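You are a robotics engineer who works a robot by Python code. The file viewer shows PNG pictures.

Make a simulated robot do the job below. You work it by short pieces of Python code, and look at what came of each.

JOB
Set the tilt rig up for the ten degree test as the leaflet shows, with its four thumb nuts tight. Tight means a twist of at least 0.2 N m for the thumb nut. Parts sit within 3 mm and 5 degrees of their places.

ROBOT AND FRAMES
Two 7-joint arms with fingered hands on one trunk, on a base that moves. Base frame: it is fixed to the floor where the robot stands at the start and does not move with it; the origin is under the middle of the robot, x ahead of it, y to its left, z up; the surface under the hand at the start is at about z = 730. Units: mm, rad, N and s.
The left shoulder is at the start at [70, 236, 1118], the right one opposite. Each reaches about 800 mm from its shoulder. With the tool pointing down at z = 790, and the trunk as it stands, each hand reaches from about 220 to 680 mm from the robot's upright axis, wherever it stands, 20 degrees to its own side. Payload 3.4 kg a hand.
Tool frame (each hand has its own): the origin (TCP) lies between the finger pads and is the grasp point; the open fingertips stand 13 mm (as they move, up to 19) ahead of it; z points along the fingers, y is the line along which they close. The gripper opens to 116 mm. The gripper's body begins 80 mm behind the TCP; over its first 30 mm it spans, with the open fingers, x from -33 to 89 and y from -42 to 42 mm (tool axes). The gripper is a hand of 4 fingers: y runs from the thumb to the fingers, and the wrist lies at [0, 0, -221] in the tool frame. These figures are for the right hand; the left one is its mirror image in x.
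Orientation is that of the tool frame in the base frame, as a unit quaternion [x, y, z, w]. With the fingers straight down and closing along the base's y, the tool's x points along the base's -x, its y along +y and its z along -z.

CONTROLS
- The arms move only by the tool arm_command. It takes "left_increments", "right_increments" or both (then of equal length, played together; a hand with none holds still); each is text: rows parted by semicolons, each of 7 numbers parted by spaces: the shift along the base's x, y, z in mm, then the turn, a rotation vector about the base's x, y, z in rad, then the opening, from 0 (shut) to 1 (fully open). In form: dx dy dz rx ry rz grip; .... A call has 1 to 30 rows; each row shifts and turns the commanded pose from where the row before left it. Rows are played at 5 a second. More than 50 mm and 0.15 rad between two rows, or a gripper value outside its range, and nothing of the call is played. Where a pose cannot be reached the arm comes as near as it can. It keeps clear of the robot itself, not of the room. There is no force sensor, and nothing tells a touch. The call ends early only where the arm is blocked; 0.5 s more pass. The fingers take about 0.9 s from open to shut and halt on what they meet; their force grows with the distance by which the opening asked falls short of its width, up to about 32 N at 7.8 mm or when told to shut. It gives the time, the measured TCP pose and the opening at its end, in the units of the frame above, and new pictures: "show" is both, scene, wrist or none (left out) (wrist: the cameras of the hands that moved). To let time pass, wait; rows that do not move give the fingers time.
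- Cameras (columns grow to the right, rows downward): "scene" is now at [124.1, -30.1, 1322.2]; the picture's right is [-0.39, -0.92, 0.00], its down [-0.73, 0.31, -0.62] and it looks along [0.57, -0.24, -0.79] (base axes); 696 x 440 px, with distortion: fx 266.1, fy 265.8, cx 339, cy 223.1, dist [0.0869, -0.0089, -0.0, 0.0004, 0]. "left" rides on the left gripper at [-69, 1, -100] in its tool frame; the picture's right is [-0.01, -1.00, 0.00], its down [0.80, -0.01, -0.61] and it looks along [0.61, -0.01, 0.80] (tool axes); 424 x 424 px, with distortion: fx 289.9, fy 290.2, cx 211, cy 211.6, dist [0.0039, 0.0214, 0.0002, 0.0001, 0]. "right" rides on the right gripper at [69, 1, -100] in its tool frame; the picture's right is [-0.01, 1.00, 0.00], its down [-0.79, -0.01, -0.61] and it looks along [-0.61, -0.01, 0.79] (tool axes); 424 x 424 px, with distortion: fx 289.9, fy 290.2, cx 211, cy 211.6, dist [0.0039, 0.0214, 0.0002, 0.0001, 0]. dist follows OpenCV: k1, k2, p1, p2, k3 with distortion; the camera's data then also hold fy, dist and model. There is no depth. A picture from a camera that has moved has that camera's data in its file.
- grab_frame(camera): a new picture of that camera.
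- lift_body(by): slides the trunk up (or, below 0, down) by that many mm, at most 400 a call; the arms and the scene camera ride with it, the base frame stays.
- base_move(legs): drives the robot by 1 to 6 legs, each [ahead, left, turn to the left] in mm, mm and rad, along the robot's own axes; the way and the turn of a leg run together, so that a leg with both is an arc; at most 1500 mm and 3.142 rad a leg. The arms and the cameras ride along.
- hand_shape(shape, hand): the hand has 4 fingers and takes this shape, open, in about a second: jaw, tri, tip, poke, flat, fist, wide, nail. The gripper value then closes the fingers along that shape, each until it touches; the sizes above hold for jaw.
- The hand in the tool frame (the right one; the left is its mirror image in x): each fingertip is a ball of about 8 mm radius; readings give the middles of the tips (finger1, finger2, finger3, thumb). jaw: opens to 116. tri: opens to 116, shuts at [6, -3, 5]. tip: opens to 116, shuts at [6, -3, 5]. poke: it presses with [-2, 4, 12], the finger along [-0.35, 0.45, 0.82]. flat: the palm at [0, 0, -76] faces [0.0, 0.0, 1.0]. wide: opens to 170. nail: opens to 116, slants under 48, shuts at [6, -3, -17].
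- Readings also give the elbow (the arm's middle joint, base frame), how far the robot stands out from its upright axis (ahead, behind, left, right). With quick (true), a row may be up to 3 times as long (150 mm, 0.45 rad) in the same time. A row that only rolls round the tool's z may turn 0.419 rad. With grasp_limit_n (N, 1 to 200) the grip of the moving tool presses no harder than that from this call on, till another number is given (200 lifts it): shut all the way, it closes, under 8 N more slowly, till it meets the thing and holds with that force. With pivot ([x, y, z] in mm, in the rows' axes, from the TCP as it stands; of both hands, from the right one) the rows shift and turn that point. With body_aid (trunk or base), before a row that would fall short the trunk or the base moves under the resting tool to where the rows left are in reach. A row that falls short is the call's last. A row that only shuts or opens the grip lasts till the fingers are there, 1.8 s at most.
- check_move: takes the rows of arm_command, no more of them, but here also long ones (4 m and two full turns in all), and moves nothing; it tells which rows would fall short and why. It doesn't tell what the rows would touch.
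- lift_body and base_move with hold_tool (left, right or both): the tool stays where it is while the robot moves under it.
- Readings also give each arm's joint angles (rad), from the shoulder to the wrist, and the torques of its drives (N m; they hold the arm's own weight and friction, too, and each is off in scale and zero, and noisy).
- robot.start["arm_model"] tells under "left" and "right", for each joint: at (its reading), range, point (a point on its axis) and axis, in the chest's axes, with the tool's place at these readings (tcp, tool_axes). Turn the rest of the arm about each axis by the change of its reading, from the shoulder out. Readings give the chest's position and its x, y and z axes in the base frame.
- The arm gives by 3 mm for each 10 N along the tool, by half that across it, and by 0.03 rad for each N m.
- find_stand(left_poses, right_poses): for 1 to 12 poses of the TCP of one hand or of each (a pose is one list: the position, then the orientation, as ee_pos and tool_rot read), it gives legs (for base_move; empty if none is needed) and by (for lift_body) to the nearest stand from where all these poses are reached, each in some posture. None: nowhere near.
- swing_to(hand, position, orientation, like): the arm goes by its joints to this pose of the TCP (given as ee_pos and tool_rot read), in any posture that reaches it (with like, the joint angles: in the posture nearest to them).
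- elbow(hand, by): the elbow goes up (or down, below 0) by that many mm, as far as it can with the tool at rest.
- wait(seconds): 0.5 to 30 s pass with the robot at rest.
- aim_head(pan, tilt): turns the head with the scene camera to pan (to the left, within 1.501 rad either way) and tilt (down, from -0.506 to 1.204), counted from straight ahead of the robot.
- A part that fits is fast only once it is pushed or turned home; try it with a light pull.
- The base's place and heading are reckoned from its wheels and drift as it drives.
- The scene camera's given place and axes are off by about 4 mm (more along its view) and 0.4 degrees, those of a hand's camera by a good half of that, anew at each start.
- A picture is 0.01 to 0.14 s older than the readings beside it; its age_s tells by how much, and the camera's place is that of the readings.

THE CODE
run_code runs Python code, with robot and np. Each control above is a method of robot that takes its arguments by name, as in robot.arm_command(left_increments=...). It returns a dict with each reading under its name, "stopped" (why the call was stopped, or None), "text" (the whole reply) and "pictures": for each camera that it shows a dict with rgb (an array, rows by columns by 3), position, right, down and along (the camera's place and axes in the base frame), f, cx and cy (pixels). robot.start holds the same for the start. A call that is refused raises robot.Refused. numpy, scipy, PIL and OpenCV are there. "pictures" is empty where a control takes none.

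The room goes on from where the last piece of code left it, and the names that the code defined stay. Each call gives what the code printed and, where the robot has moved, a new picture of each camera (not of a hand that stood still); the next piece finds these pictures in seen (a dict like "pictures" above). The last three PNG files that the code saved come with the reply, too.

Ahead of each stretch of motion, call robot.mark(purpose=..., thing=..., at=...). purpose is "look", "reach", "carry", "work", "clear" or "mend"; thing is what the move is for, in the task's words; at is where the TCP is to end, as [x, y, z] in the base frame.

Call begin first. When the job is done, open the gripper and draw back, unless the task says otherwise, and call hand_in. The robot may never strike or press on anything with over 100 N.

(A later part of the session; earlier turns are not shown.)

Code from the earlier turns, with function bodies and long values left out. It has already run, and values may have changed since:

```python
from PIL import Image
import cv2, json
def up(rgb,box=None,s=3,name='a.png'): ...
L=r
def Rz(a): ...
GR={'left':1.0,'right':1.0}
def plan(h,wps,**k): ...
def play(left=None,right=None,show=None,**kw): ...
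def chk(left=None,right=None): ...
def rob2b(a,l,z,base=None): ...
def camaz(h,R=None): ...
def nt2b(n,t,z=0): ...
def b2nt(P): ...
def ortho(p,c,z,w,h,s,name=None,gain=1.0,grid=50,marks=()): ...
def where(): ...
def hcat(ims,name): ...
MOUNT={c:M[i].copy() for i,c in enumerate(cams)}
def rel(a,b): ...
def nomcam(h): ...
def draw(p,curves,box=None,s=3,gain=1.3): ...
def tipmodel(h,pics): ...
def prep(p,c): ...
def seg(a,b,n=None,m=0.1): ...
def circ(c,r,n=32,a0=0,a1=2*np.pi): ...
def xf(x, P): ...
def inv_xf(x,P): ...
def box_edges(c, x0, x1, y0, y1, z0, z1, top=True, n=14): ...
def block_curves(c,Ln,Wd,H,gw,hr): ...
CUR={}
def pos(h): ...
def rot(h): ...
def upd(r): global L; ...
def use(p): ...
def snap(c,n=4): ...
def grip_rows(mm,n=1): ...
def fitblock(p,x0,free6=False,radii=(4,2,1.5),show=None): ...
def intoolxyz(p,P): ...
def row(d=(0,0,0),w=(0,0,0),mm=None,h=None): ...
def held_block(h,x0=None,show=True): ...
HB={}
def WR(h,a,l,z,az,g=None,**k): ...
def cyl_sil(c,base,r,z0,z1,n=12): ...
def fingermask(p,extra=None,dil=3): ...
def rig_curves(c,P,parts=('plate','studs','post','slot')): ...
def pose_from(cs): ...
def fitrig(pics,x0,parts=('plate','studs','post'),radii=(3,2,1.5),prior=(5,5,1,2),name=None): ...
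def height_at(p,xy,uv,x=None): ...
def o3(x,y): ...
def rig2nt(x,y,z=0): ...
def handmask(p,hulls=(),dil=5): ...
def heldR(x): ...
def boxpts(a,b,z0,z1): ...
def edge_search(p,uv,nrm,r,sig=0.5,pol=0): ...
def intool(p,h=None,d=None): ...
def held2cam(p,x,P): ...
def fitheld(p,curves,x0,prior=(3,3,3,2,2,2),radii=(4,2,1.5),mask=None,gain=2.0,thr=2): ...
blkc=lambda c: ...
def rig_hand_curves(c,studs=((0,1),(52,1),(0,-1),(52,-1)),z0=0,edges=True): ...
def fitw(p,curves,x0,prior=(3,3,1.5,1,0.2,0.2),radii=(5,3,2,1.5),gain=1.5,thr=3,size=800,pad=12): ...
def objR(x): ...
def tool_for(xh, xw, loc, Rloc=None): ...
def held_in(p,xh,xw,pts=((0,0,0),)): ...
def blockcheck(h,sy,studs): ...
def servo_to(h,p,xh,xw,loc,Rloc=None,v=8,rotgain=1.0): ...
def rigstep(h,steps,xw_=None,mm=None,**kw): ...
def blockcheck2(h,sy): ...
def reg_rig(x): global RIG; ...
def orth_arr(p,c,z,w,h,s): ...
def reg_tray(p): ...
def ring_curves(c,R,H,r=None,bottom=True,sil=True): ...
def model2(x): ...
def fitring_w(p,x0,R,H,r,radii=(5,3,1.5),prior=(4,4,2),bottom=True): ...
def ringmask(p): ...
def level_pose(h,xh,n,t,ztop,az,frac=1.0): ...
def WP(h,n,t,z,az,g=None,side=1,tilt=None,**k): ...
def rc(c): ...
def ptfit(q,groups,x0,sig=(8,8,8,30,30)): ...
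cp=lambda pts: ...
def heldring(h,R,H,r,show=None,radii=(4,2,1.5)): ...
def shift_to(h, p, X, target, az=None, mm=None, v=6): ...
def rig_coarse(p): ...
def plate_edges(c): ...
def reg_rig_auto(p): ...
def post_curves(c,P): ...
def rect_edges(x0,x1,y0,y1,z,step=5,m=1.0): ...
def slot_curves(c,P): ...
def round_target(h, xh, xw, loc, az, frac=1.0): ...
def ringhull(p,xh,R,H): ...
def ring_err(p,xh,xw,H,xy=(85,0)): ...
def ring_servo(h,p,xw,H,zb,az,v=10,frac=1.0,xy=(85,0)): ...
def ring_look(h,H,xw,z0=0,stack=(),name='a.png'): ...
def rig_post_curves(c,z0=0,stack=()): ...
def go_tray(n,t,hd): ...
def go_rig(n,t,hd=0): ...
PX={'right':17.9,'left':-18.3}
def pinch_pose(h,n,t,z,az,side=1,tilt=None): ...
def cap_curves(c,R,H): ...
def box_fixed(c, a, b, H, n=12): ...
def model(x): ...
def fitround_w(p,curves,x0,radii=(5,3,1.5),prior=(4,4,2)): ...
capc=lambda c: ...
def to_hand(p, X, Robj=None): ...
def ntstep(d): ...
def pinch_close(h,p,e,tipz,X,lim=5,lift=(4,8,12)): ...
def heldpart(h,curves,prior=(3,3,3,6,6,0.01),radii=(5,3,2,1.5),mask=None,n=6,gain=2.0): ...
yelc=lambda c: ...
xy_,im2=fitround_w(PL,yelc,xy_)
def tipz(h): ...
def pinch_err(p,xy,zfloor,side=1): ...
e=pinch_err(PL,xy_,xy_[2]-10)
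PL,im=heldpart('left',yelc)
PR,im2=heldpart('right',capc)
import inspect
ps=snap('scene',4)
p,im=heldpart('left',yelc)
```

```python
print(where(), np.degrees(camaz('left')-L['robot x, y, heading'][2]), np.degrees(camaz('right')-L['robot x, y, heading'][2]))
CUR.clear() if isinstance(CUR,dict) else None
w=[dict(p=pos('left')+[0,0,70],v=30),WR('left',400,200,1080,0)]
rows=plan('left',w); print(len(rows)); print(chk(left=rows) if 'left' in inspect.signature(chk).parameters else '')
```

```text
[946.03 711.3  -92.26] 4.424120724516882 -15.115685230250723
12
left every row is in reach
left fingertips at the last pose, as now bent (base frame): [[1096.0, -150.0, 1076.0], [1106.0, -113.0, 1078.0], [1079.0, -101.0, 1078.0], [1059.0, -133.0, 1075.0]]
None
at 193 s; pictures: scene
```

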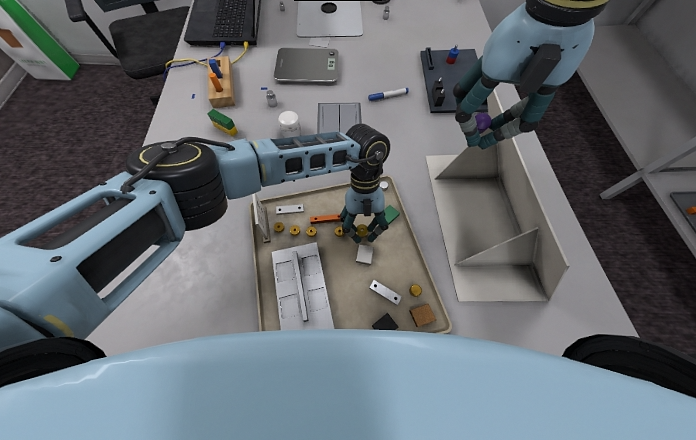

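```python
robot.mark(purpose='carry',thing='yellow spacer',at=list(map(float,rob2b(400,200,1080))))
r=play(left=rows)
p,im=heldpart('left',yelc);print(HB['left'],L['left_finger_gap'],L['left_fingertips'])
hcat([im],'b.png')
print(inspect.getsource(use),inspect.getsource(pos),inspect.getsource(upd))
```

```text
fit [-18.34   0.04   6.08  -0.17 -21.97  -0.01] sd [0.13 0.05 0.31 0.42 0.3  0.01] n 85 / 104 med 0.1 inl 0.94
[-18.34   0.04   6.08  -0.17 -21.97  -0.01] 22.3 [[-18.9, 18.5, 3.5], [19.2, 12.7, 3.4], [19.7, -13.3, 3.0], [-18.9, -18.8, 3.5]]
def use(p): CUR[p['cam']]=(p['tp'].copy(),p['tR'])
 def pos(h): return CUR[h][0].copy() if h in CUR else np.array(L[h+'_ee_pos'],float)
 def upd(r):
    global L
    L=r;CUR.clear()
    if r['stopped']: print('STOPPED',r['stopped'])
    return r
at 197 s; pictures: scene, left, b.png
```

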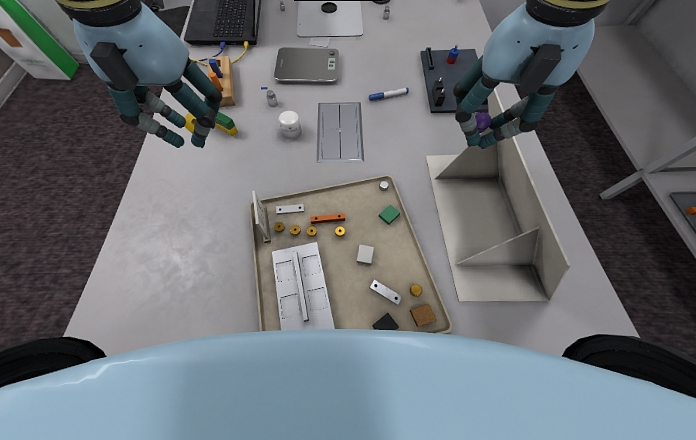

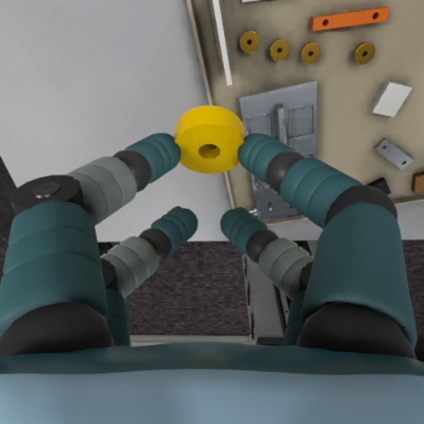

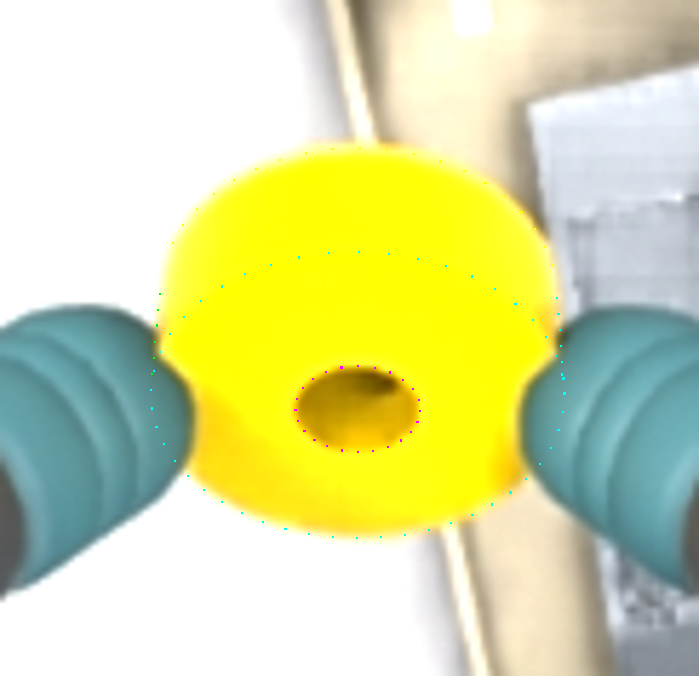

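```python
pa=snap('left',16);upd(robot.wait(seconds=3));pb=snap('left',16)
def shiftest(a,b,box):
    x0,y0,x1,y1=box
    A=a['rgb'][y0:y1,x0:x1].astype(np.float32).mean(2);B=b['rgb'][y0:y1,x0:x1].astype(np.float32).mean(2)
    Wm=np.eye(2,3,dtype=np.float32)
    cc,Wm=cv2.findTransformECC(A,B,Wm,cv2.MOTION_TRANSLATION,(3,200,1e-7),None,1)
    return Wm[:,2].round(3),round(cc,4)
print('hole',shiftest(pa,pb,(196,140,224,164)),'ltip',shiftest(pa,pb,(165,140,186,166)),'rtip',shiftest(pa,pb,(233,140,255,166)))
print(L['left_fingertips'],L['right_fingertips'])
pr=snap('right',8)
hcat([Image.fromarray(q['rgb'].astype(np.uint8)).crop((130,80,290,250)).resize((800,850),Image.LANCZOS) for q in (pb,pr)],'a.png')
```

```text
hole (array([0.25, 0.05], dtype=float32), 0.9816) ltip (array([0.19, 0.14], dtype=float32), 0.9604) rtip (array([ 0.17, -0.05], dtype=float32), 0.9831)
[[-18.9, 18.5, 3.5], [19.2, 12.7, 3.4], [19.7, -13.3, 3.0], [-19.4, -19.1, 3.8]] [[19.2, 18.0, 4.0], [-19.4, 6.0, 4.0], [-18.6, -6.8, 4.3], [18.6, -18.9, 3.9]]
at 200 s; pictures: scene, a.png
```

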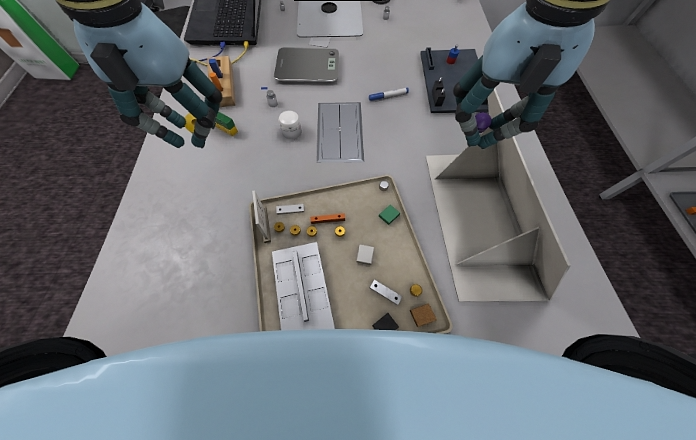

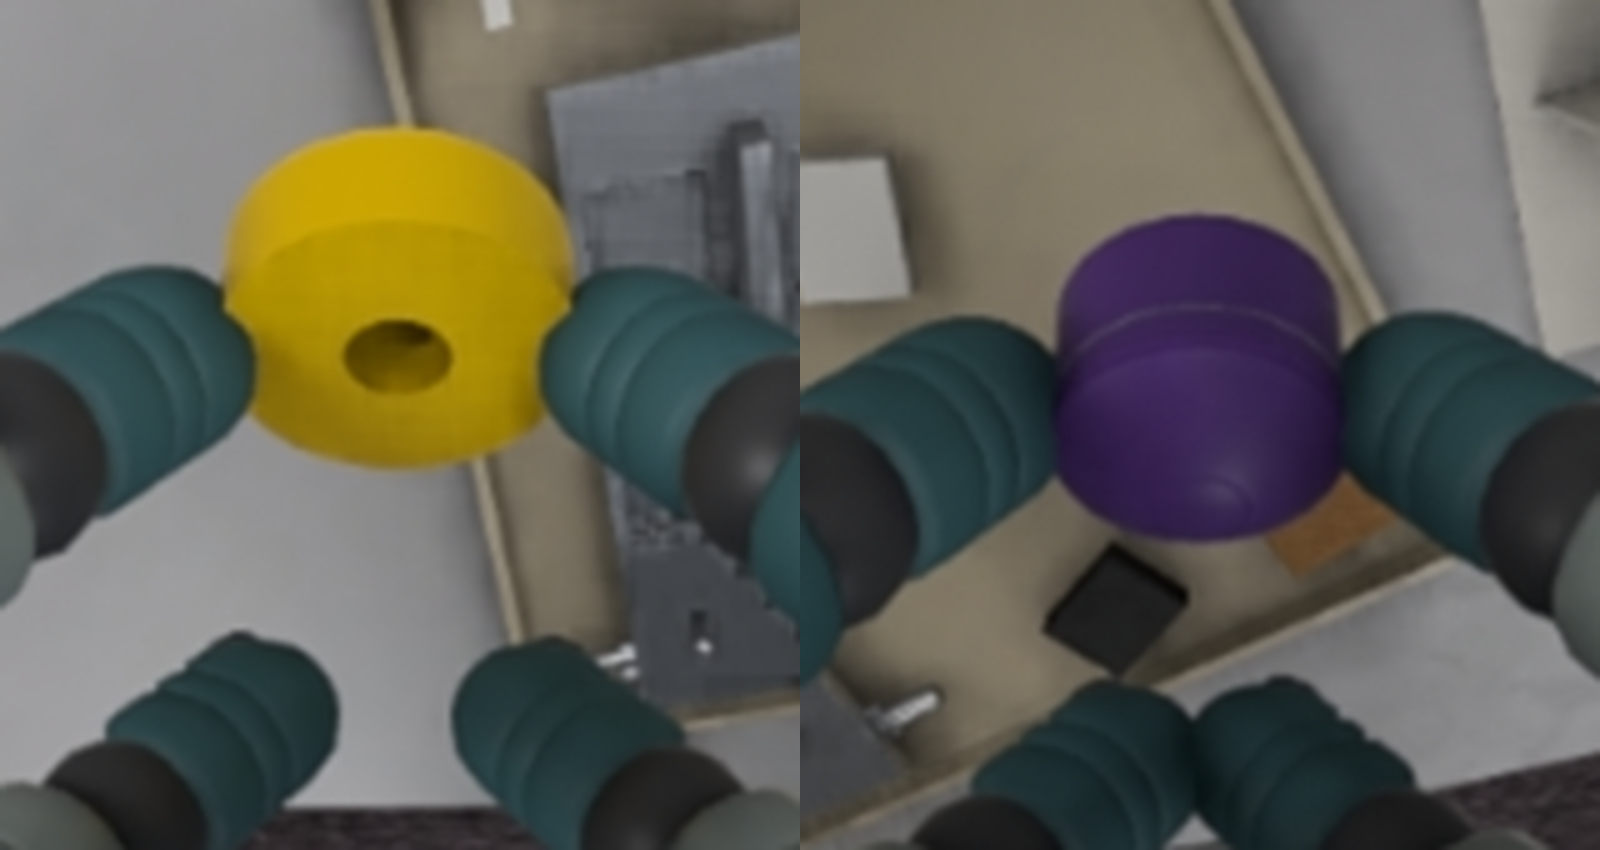

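```python
w=[WP('left',1215,300,800,-88,tilt=-22),WP('left',1215,300,748,-88,tilt=-22,v=18)]
rows=plan('left',w);print(len(rows));chk(left=rows)
ortho(snap('scene',4),(1150,300),731,400,400,2,'a.png',marks=[(1215,300)])
```

```text
11
left every row is in reach
left fingertips at the last pose, as now bent (base frame): [[1180.0, -164.0, 748.0], [1186.0, -129.0, 764.0], [1161.0, -121.0, 764.0], [1143.0, -151.0, 749.0]]
at 200 s; pictures: scene, a.png
```

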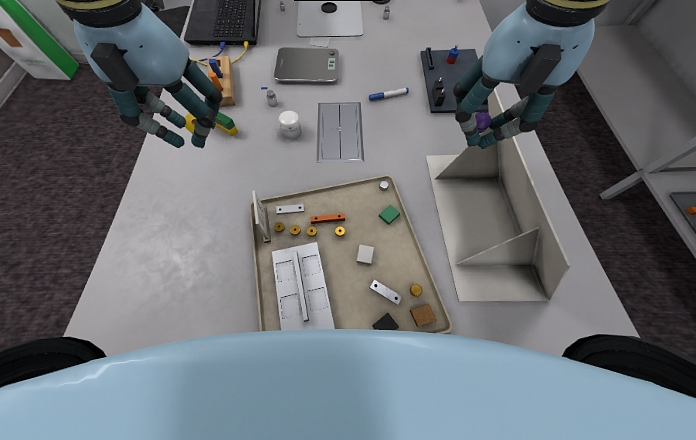

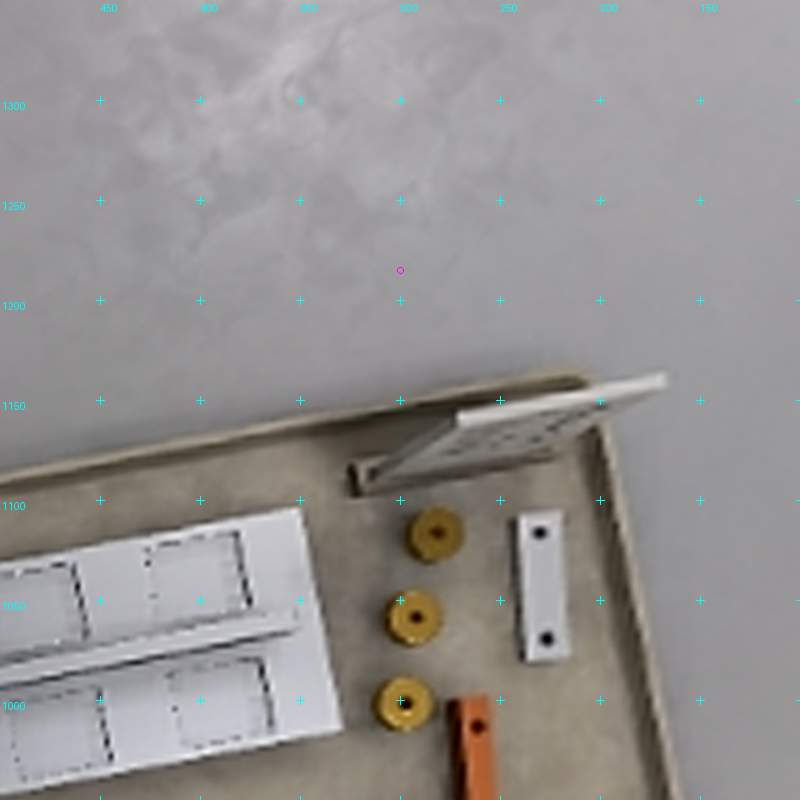

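```python
w=[WP('left',1240,300,810,-88,tilt=-22),WP('left',1240,300,748,-88,tilt=-22,v=18)]
rows=plan('left',w);chk(left=rows)
robot.mark(purpose='mend',thing='yellow spacer',at=list(map(float,w[-1]['p'])))
r=play(left=rows)
p,im=heldpart('left',yelc,gain=1.2);print(HB['left'])
Pb=p['tp']+p['tR'].apply(HB['left'][:3]+heldR(HB['left'])@[0,0,-10]);print('ring bottom',b2nt(Pb), p['tR'].apply(heldR(HB['left'])@[0,0,1]))
up(p['rgb'].astype(np.uint8),(110,60,310,260),4,'a.png')
```

```text
left every row is in reach
left fingertips at the last pose, as now bent (base frame): [[1204.0, -173.0, 749.0], [1209.0, -138.0, 764.0], [1185.0, -130.0, 764.0], [1167.0, -161.0, 749.0]]
fit [-18.63   0.44   6.51   0.29 -21.7   -0.01] sd [0.13 0.04 0.3  0.4  0.3  0.01] n 85 / 104 med 0.08 inl 1.0
[-18.63   0.44   6.51   0.29 -21.7   -0.01]
ring bottom [1240.72  301.68  735.9 ] [ 0.   -0.01  1.  ]
at 203 s; pictures: scene, left, a.png
```

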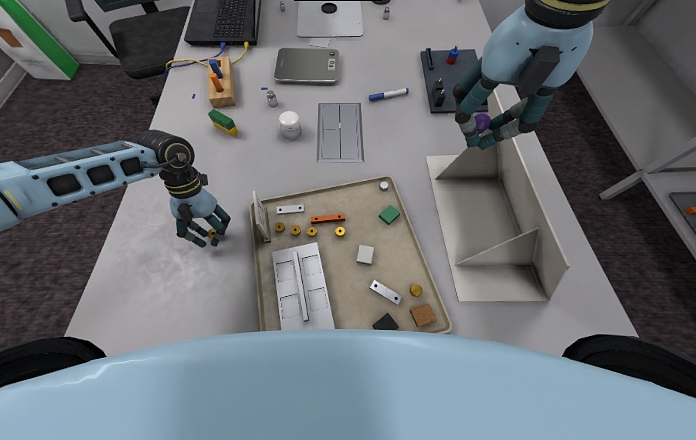

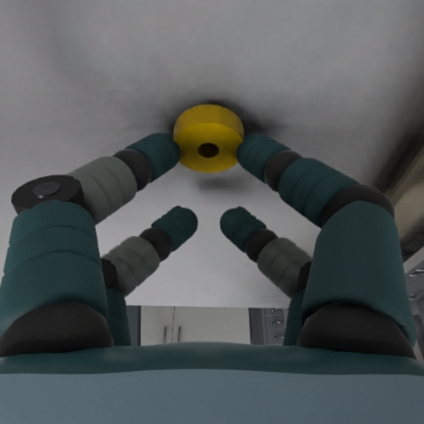

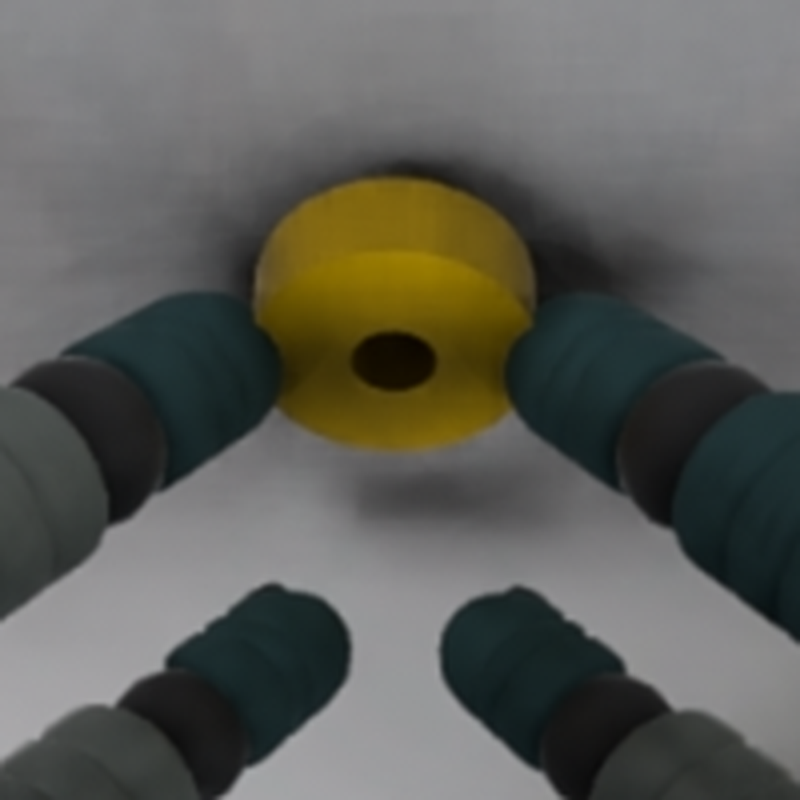

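```python
r=play(left=[row((0,0,-3.5),h='left'),row((0,0,-2.5),h='left'),row(mm=42),row(mm=42),row((0,0,-3),mm=42),row((0,0,-2.5),mm=42)])
p,im=heldpart('left',yelc,gain=1.2,prior=(4,4,6,3,3,0.01),radii=(12,8,5,3,2,1.5));print(HB['left'],L['left_fingertips'])
Pb=p['tp']+p['tR'].apply(HB['left'][:3]+heldR(HB['left'])@[0,0,-10]);print('ring bottom',b2nt(Pb),'tips',[b2nt(p['tp']+p['tR'].apply(t)).round(1) for t in L['left_fingertips']])
up(p['rgb'].astype(np.uint8),(110,60,310,260),4,'a.png');hcat([im],'b.png')
```

```text
fit [-18.33   0.46   5.16  -0.02 -21.75  -0.01] sd [0.11 0.04 0.24 0.36 0.28 0.01] n 104 / 104 med 0.08 inl 0.97
[-18.33   0.46   5.16  -0.02 -21.75  -0.01] [[-19.2, 28.2, 4.3], [18.3, 29.0, 3.9], [18.5, -28.9, 4.3], [-17.7, -28.5, 4.7]]
ring bottom [1239.44  300.98  728.86] tips [array([1267.2,  300.9,  739.3]), array([1266.7,  335.6,  753.5]), array([1208.9,  333.9,  753.2]), array([1210.5,  300.4,  739.5])]
at 205 s; pictures: scene, left, a.png, b.png
```

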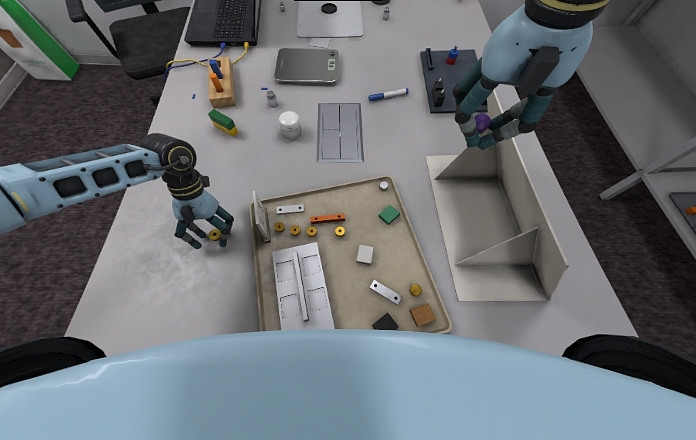

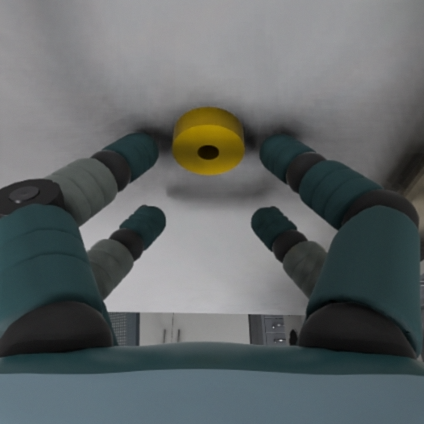

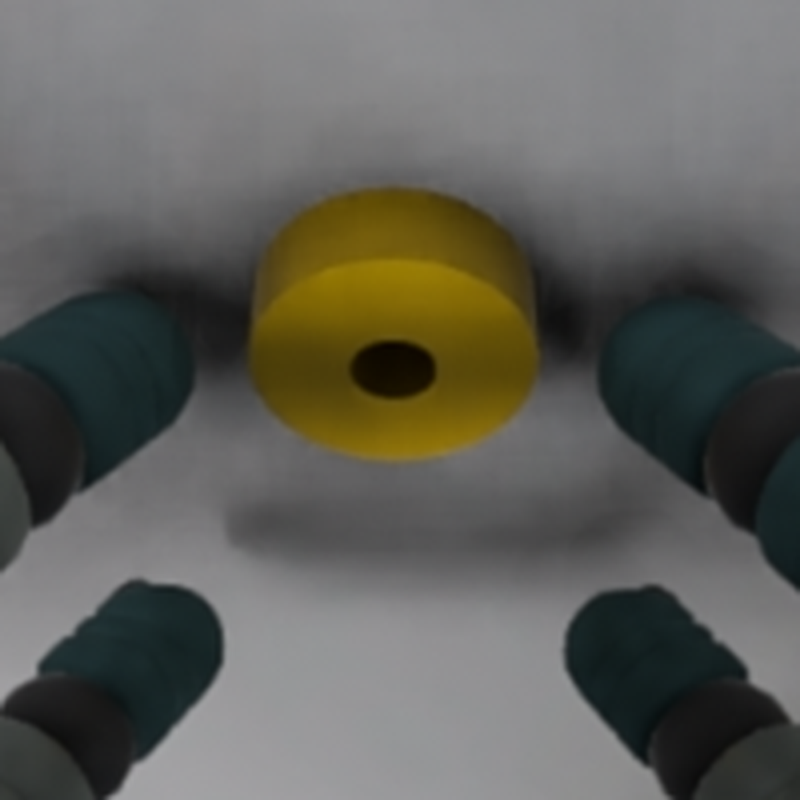

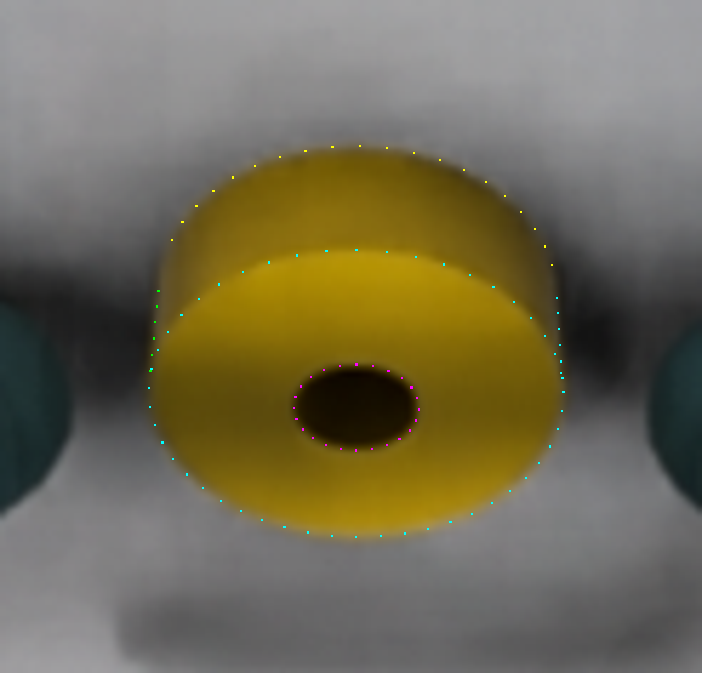

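```python
z0=p['tp'][2]
r=play(left=[row((0,0,-3.5),mm=42),row(mm=42)])
p,im=heldpart('left',yelc,gain=1.2,prior=(4,4,6,3,3,0.01),radii=(8,5,3,2,1.5));print(HB['left'],L['left_fingertips'],p['tp'][2]-z0)
Pb=p['tp']+p['tR'].apply(HB['left'][:3]+heldR(HB['left'])@[0,0,-10]);print('ring bottom',b2nt(Pb),'tips',[b2nt(p['tp']+p['tR'].apply(t)).round(1) for t in L['left_fingertips']])
up(p['rgb'].astype(np.uint8),(110,60,310,260),4,'a.png')
```

```text
fit [-18.01   0.91   4.99  -0.09 -21.45  -0.01] sd [0.11 0.04 0.24 0.35 0.28 0.01] n 104 / 104 med 0.07 inl 0.98
[-18.01   0.91   4.99  -0.09 -21.45  -0.01] [[-19.2, 28.2, 4.3], [18.3, 29.0, 3.9], [18.5, -28.9, 4.3], [-17.2, -27.9, 4.3]] -0.7636535889171228
ring bottom [1240.89  299.4   728.43] tips [array([1268.2,  299.1,  738.6]), array([1267.6,  333.9,  752.7]), array([1209.8,  332. ,  752.4]), array([1212.1,  298.8,  739.4])]
at 206 s; pictures: scene, a.png
```

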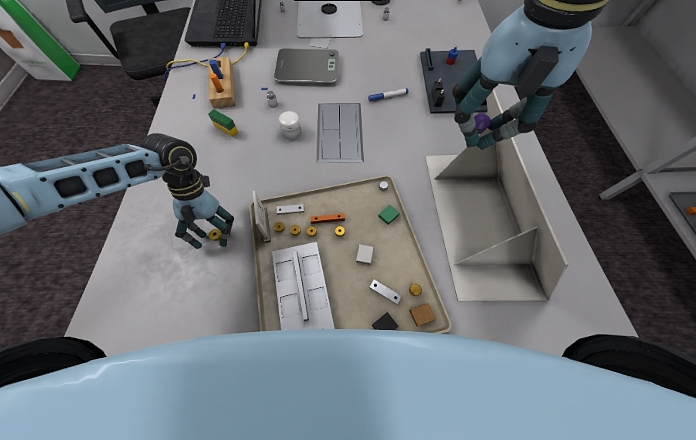

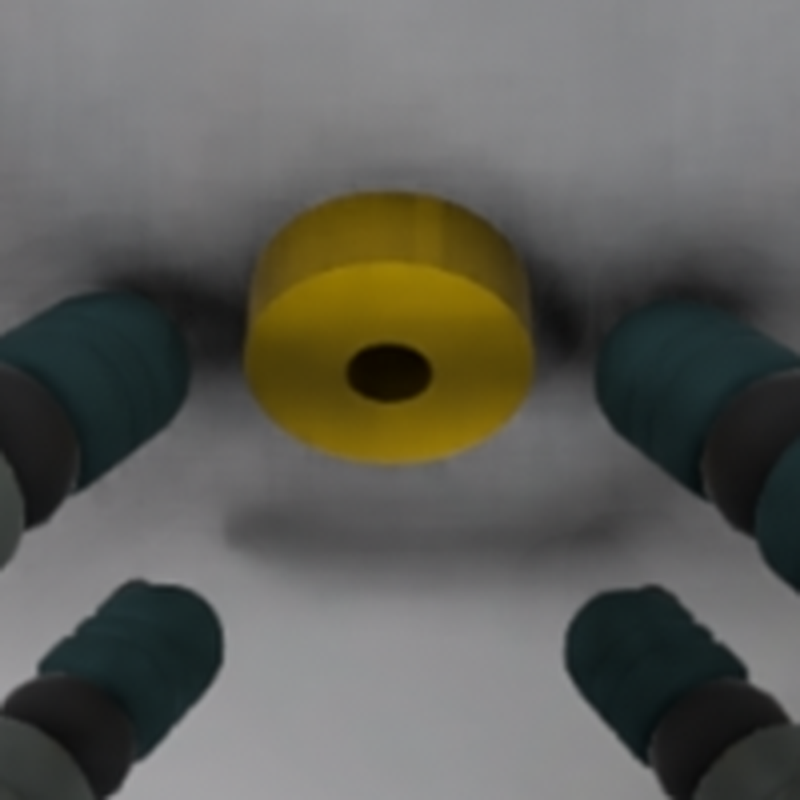

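```python
pq=snap('left',24);pr=snap('right',24)
def crop(q,box,s,g=2.0,gam=0.7):
    a=np.clip((q['rgb']/255.*g),0,1)**gam*255
    return Image.fromarray(a.astype(np.uint8)).crop(box).resize((int((box[2]-box[0])*s),int((box[3]-box[1])*s)),Image.BICUBIC)
hcat([crop(pq,(100,190,180,270),10),crop(pq,(240,190,320,270),10)],'a.png')
hcat([crop(pq,(95,115,175,195),10),crop(pq,(245,115,325,195),10)],'b.png')
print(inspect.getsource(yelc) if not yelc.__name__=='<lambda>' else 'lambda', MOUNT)
```

```text
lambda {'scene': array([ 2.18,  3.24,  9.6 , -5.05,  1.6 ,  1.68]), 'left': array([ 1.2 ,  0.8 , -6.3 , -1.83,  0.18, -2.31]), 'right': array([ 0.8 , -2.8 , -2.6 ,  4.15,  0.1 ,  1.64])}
at 206 s; pictures: a.png, b.png
```

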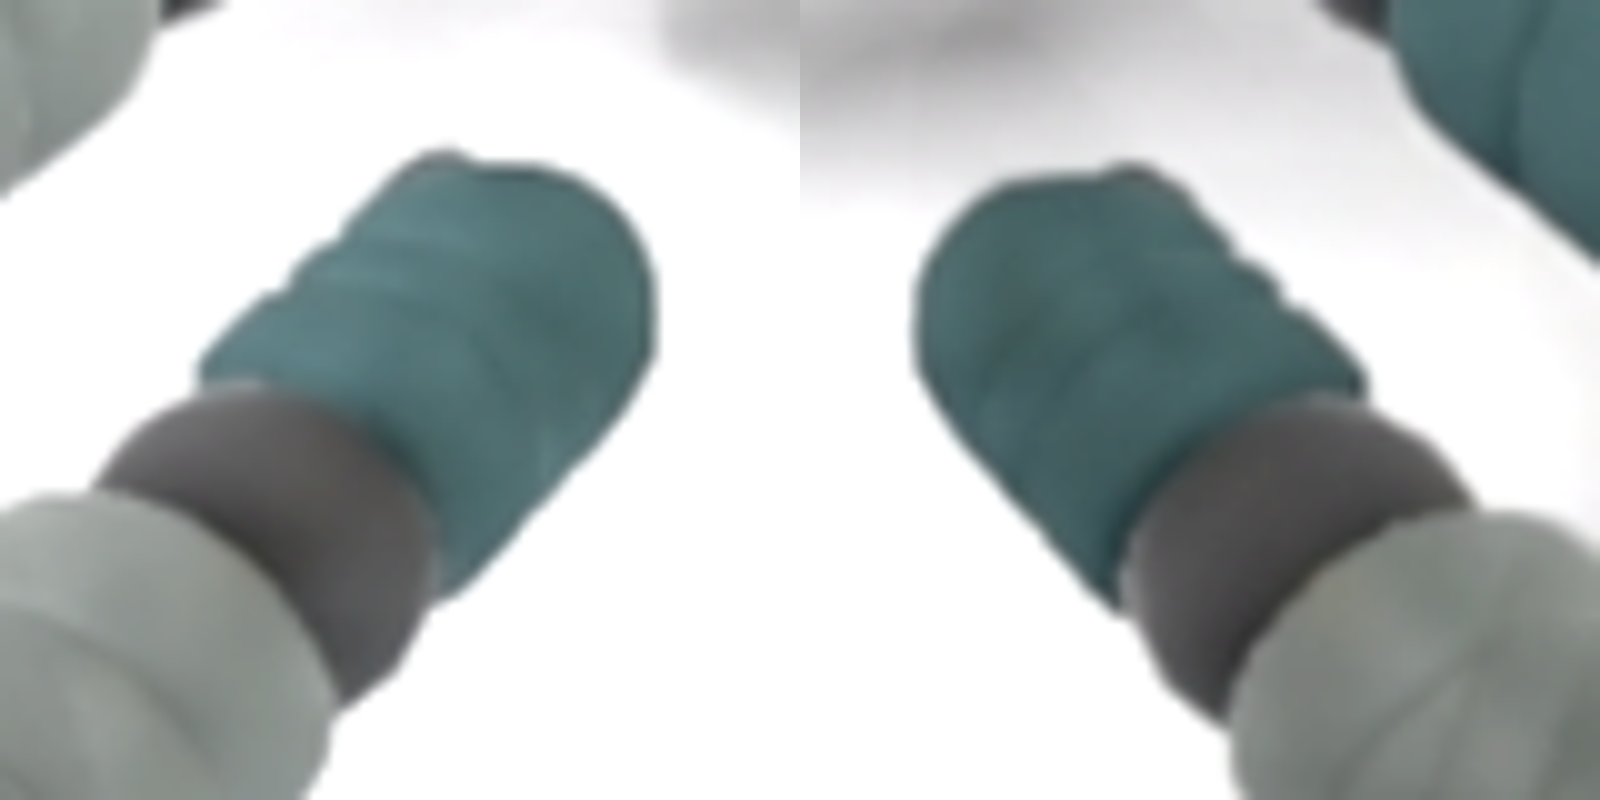

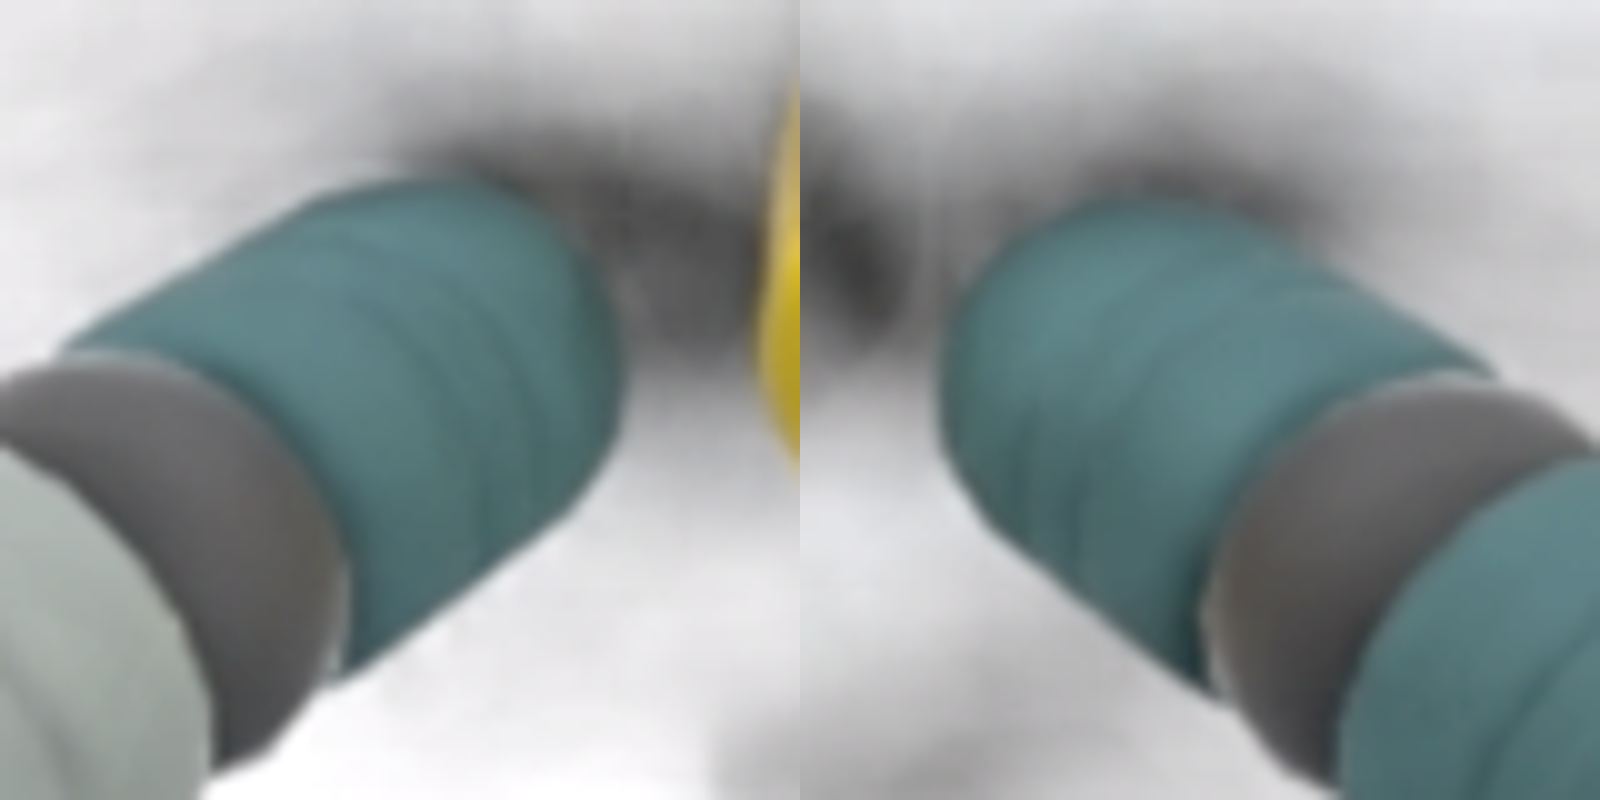

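```python
YB=Pb.copy();yb=b2nt(YB)
w=[WP('left',yb[0],yb[1],yb[2]+32,-88,g=60)]
robot.mark(purpose='mend',thing='yellow spacer',at=list(map(float,w[-1]['p'])))
r=play(left=plan('left',w))
r=upd(robot.hand_shape(shape='nail',hand='left'));GR['left']=1.0
print(L['left_fingertips'],L['left_finger_gap'])
r=play(left=[row(mm=80),row(mm=55),row(mm=41),row(mm=41)])
print(L['left_fingertips'],L['left_finger_gap'])
p=snap('left',6);up(p['rgb'].astype(np.uint8),None,2.2,'a.png')
```

```text
[[-19.3, 64.9, 4.2], [18.5, 65.5, 5.6], [19.1, -65.0, 4.1], [-17.7, -65.5, 4.1]] 113.4
[[-18.6, 26.2, -15.0], [19.0, 26.0, -15.2], [19.2, -26.6, -15.1], [-18.7, -26.8, -14.9]] 41.3
at 211 s; pictures: scene, left, a.png
```

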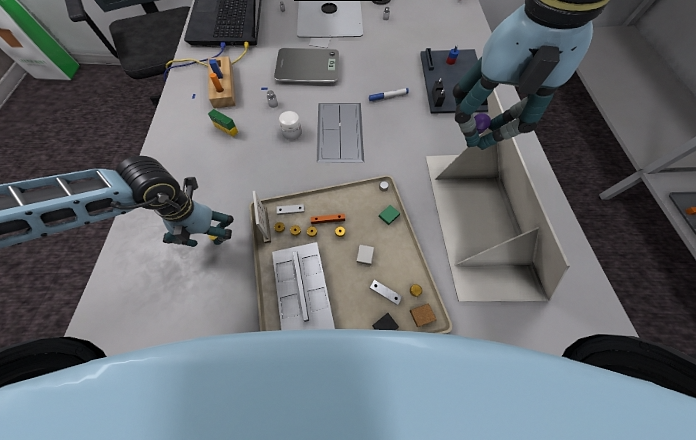

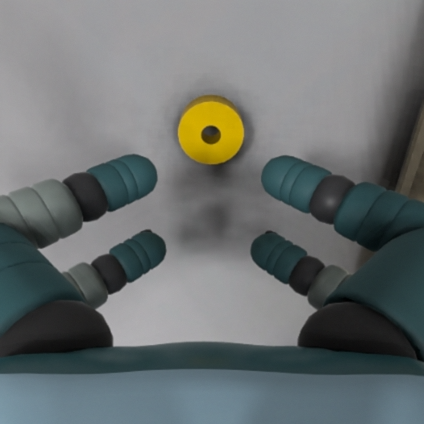

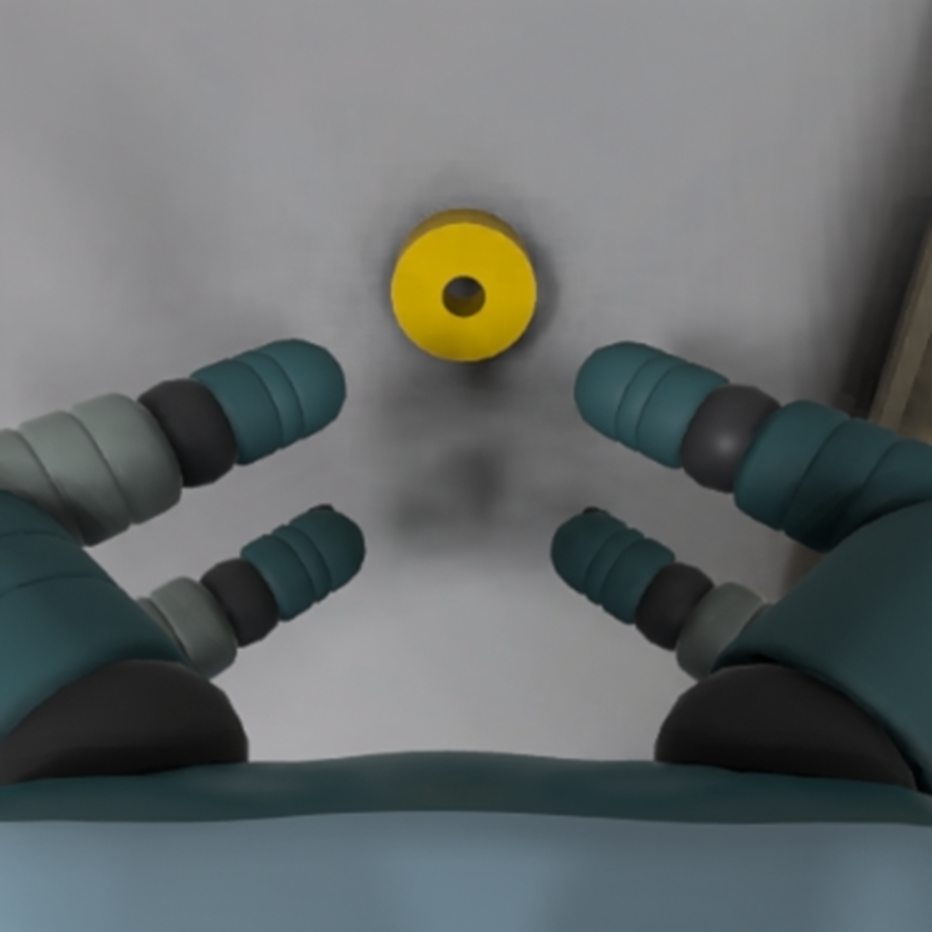

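```python
x0=to_hand(p,YB+[0,0,10]);print(x0)
HB['left'],im=fitheld(p,yelc,x0,prior=(4,4,3,1,1,0.01),radii=(8,5,3,2,1.5));xh=HB['left']
X=p['tp']+p['tR'].apply(xh[:3]);print(b2nt(X))
rows=shift_to('left',p,X,[-18.7,0,-14.5],az=-88,v=9);print(len(rows))
r=play(left=rows)
p=snap('left',6);x0=to_hand(p,X);HB['left'],im=fitheld(p,yelc,x0,prior=(4,4,3,1,1,0.01),radii=(8,5,3,2,1.5));print(L['left_fingertips'])
up(p['rgb'].astype(np.uint8),(60,60,360,300),3.5,'a.png')
```

```text
[-18.52   0.44  22.32  -0.13  -0.73   0.  ]
fit [-19.16  -0.56  21.41   0.05  -0.7    0.  ] sd [0.1  0.04 0.27 0.56 0.41 0.01] n 104 / 104 med 0.08 inl 0.93
[1239.91  298.72  739.34]
6
fit [-18.16  -0.26 -14.61   0.26   0.16   0.  ] sd [0.08 0.03 0.16 0.41 0.31 0.01] n 104 / 104 med 0.07 inl 0.93
[[-19.3, 26.0, -16.5], [19.1, 27.0, -14.9], [18.2, -27.5, -14.6], [-18.7, -26.8, -14.9]]
at 213 s; pictures: scene, left, a.png
```

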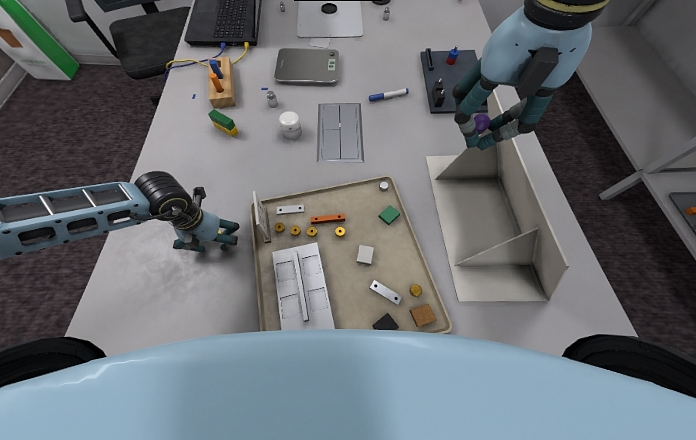

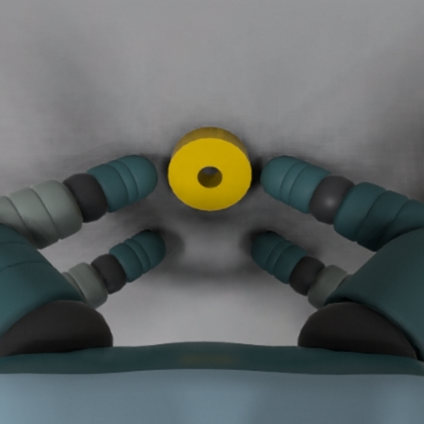

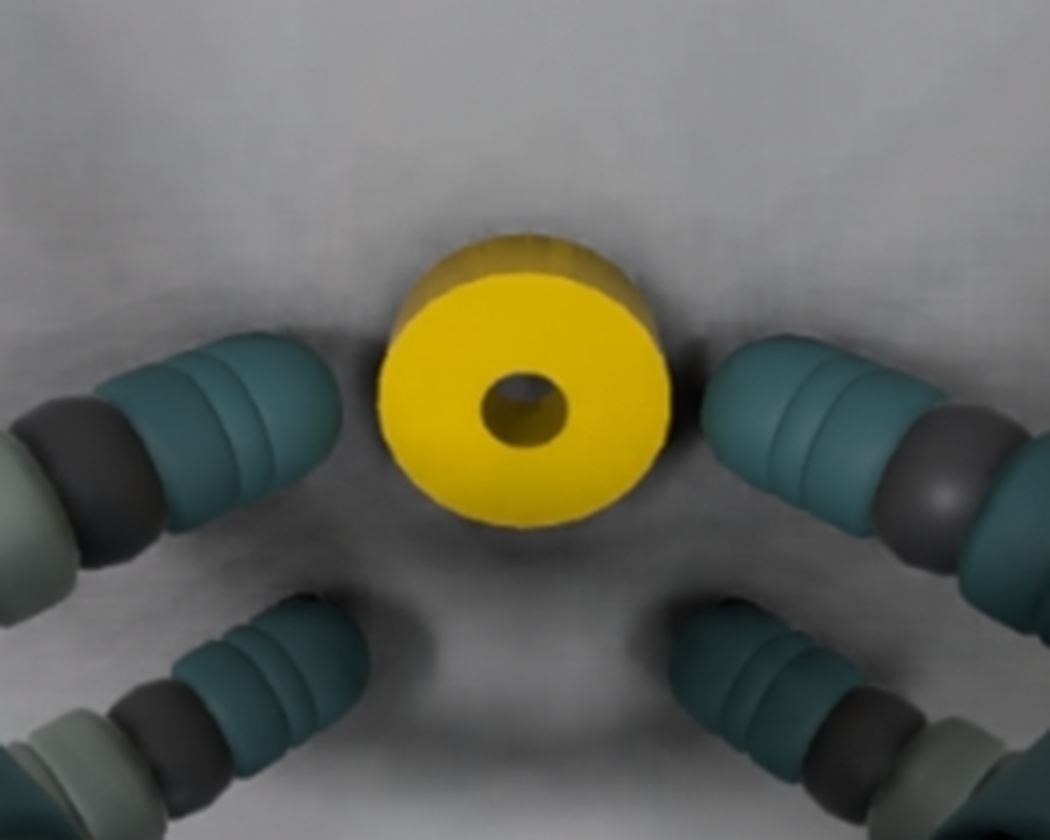

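```python
r=play(left=[row((0,0,-2.5),h='left'),row(h='left'),row(mm=0),row(mm=0)],grasp_limit_n=5)
p,im=heldpart('left',yelc,gain=1.2,prior=(4,4,4,6,6,0.01),radii=(6,3,2,1.5));print(L['left_fingertips'],L['left_finger_gap'])
up(p['rgb'].astype(np.uint8),(60,60,360,300),3.5,'a.png')
```

```text
fit [-18.11   0.44 -17.06   1.07   0.16   0.  ] sd [0.1  0.04 0.18 0.44 0.33 0.01] n 92 / 104 med 0.08 inl 0.93
[[-19.4, 20.4, -17.0], [19.0, 19.0, -16.8], [19.0, -17.0, -16.3], [-18.8, -19.3, -18.1]] 22.5
at 214 s; pictures: scene, left, a.png
```

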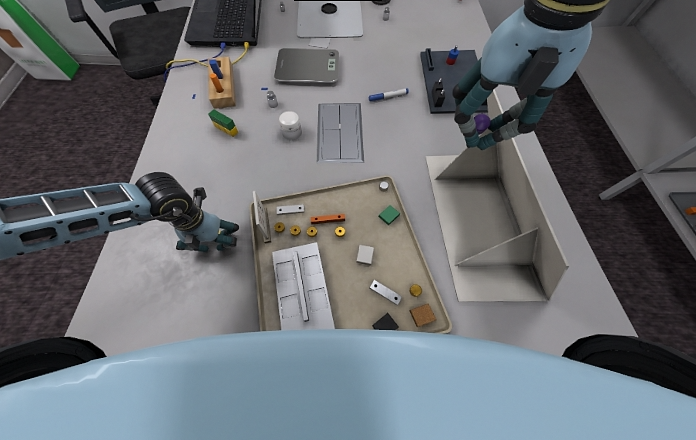

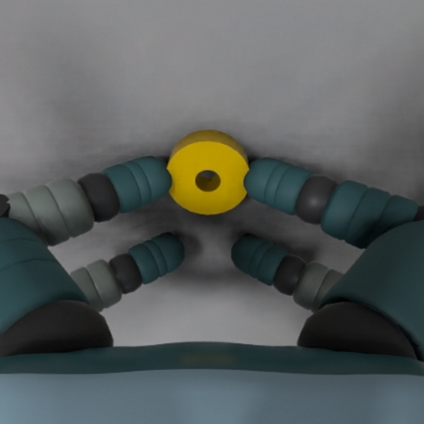

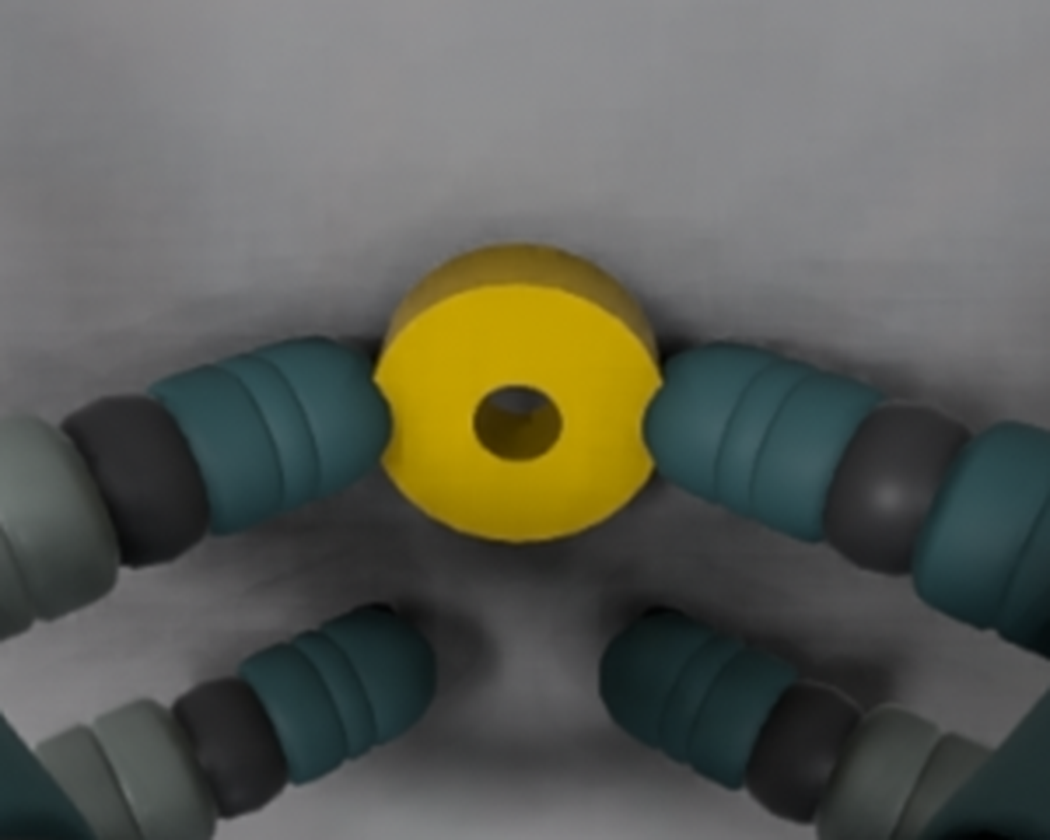

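```python
robot.mark(purpose='carry',thing='yellow spacer',at=list(map(float,rob2b(400,200,1080))))
pa=p
r=play(left=[row((0,0,8),h='left')]*4)
p,im=heldpart('left',yelc,gain=1.2,prior=(4,4,4,6,6,0.01),radii=(6,3,2,1.5));print(L['left_fingertips'],L['left_finger_gap'])
pa=p
upd(robot.wait(seconds=3))
p,im=heldpart('left',yelc,gain=1.2,prior=(4,4,4,6,6,0.01),radii=(6,3,2,1.5));print(L['left_fingertips'],L['left_finger_gap'])
print(shiftest(pa,p,(196,168,220,194)),shiftest(pa,p,(160,165,182,195)),shiftest(pa,p,(235,165,258,195)))
up(p['rgb'].astype(np.uint8),(60,60,360,300),3.5,'a.png')
```

```text
fit [-17.98   0.33 -17.55   1.13  -0.55   0.  ] sd [0.1  0.04 0.19 0.45 0.32 0.01] n 85 / 104 med 0.07 inl 0.93
[[-18.9, 18.5, -17.4], [19.2, 6.3, -18.2], [19.1, -6.3, -18.2], [-19.4, -19.0, -17.6]] 15.1
fit [-17.99   0.33 -17.56   1.12  -0.54   0.  ] sd [0.1  0.04 0.19 0.44 0.31 0.01] n 85 / 104 med 0.08 inl 0.93
[[-18.9, 18.5, -17.4], [19.2, 6.3, -18.2], [19.1, -6.3, -18.2], [-19.4, -19.0, -17.6]] 15.1
(array([-0.01, -0.02], dtype=float32), 0.9996) (array([-0., -0.], dtype=float32), 0.9998) (array([-0.03,  0.01], dtype=float32), 0.9995)
at 218 s; pictures: scene, left, a.png
```

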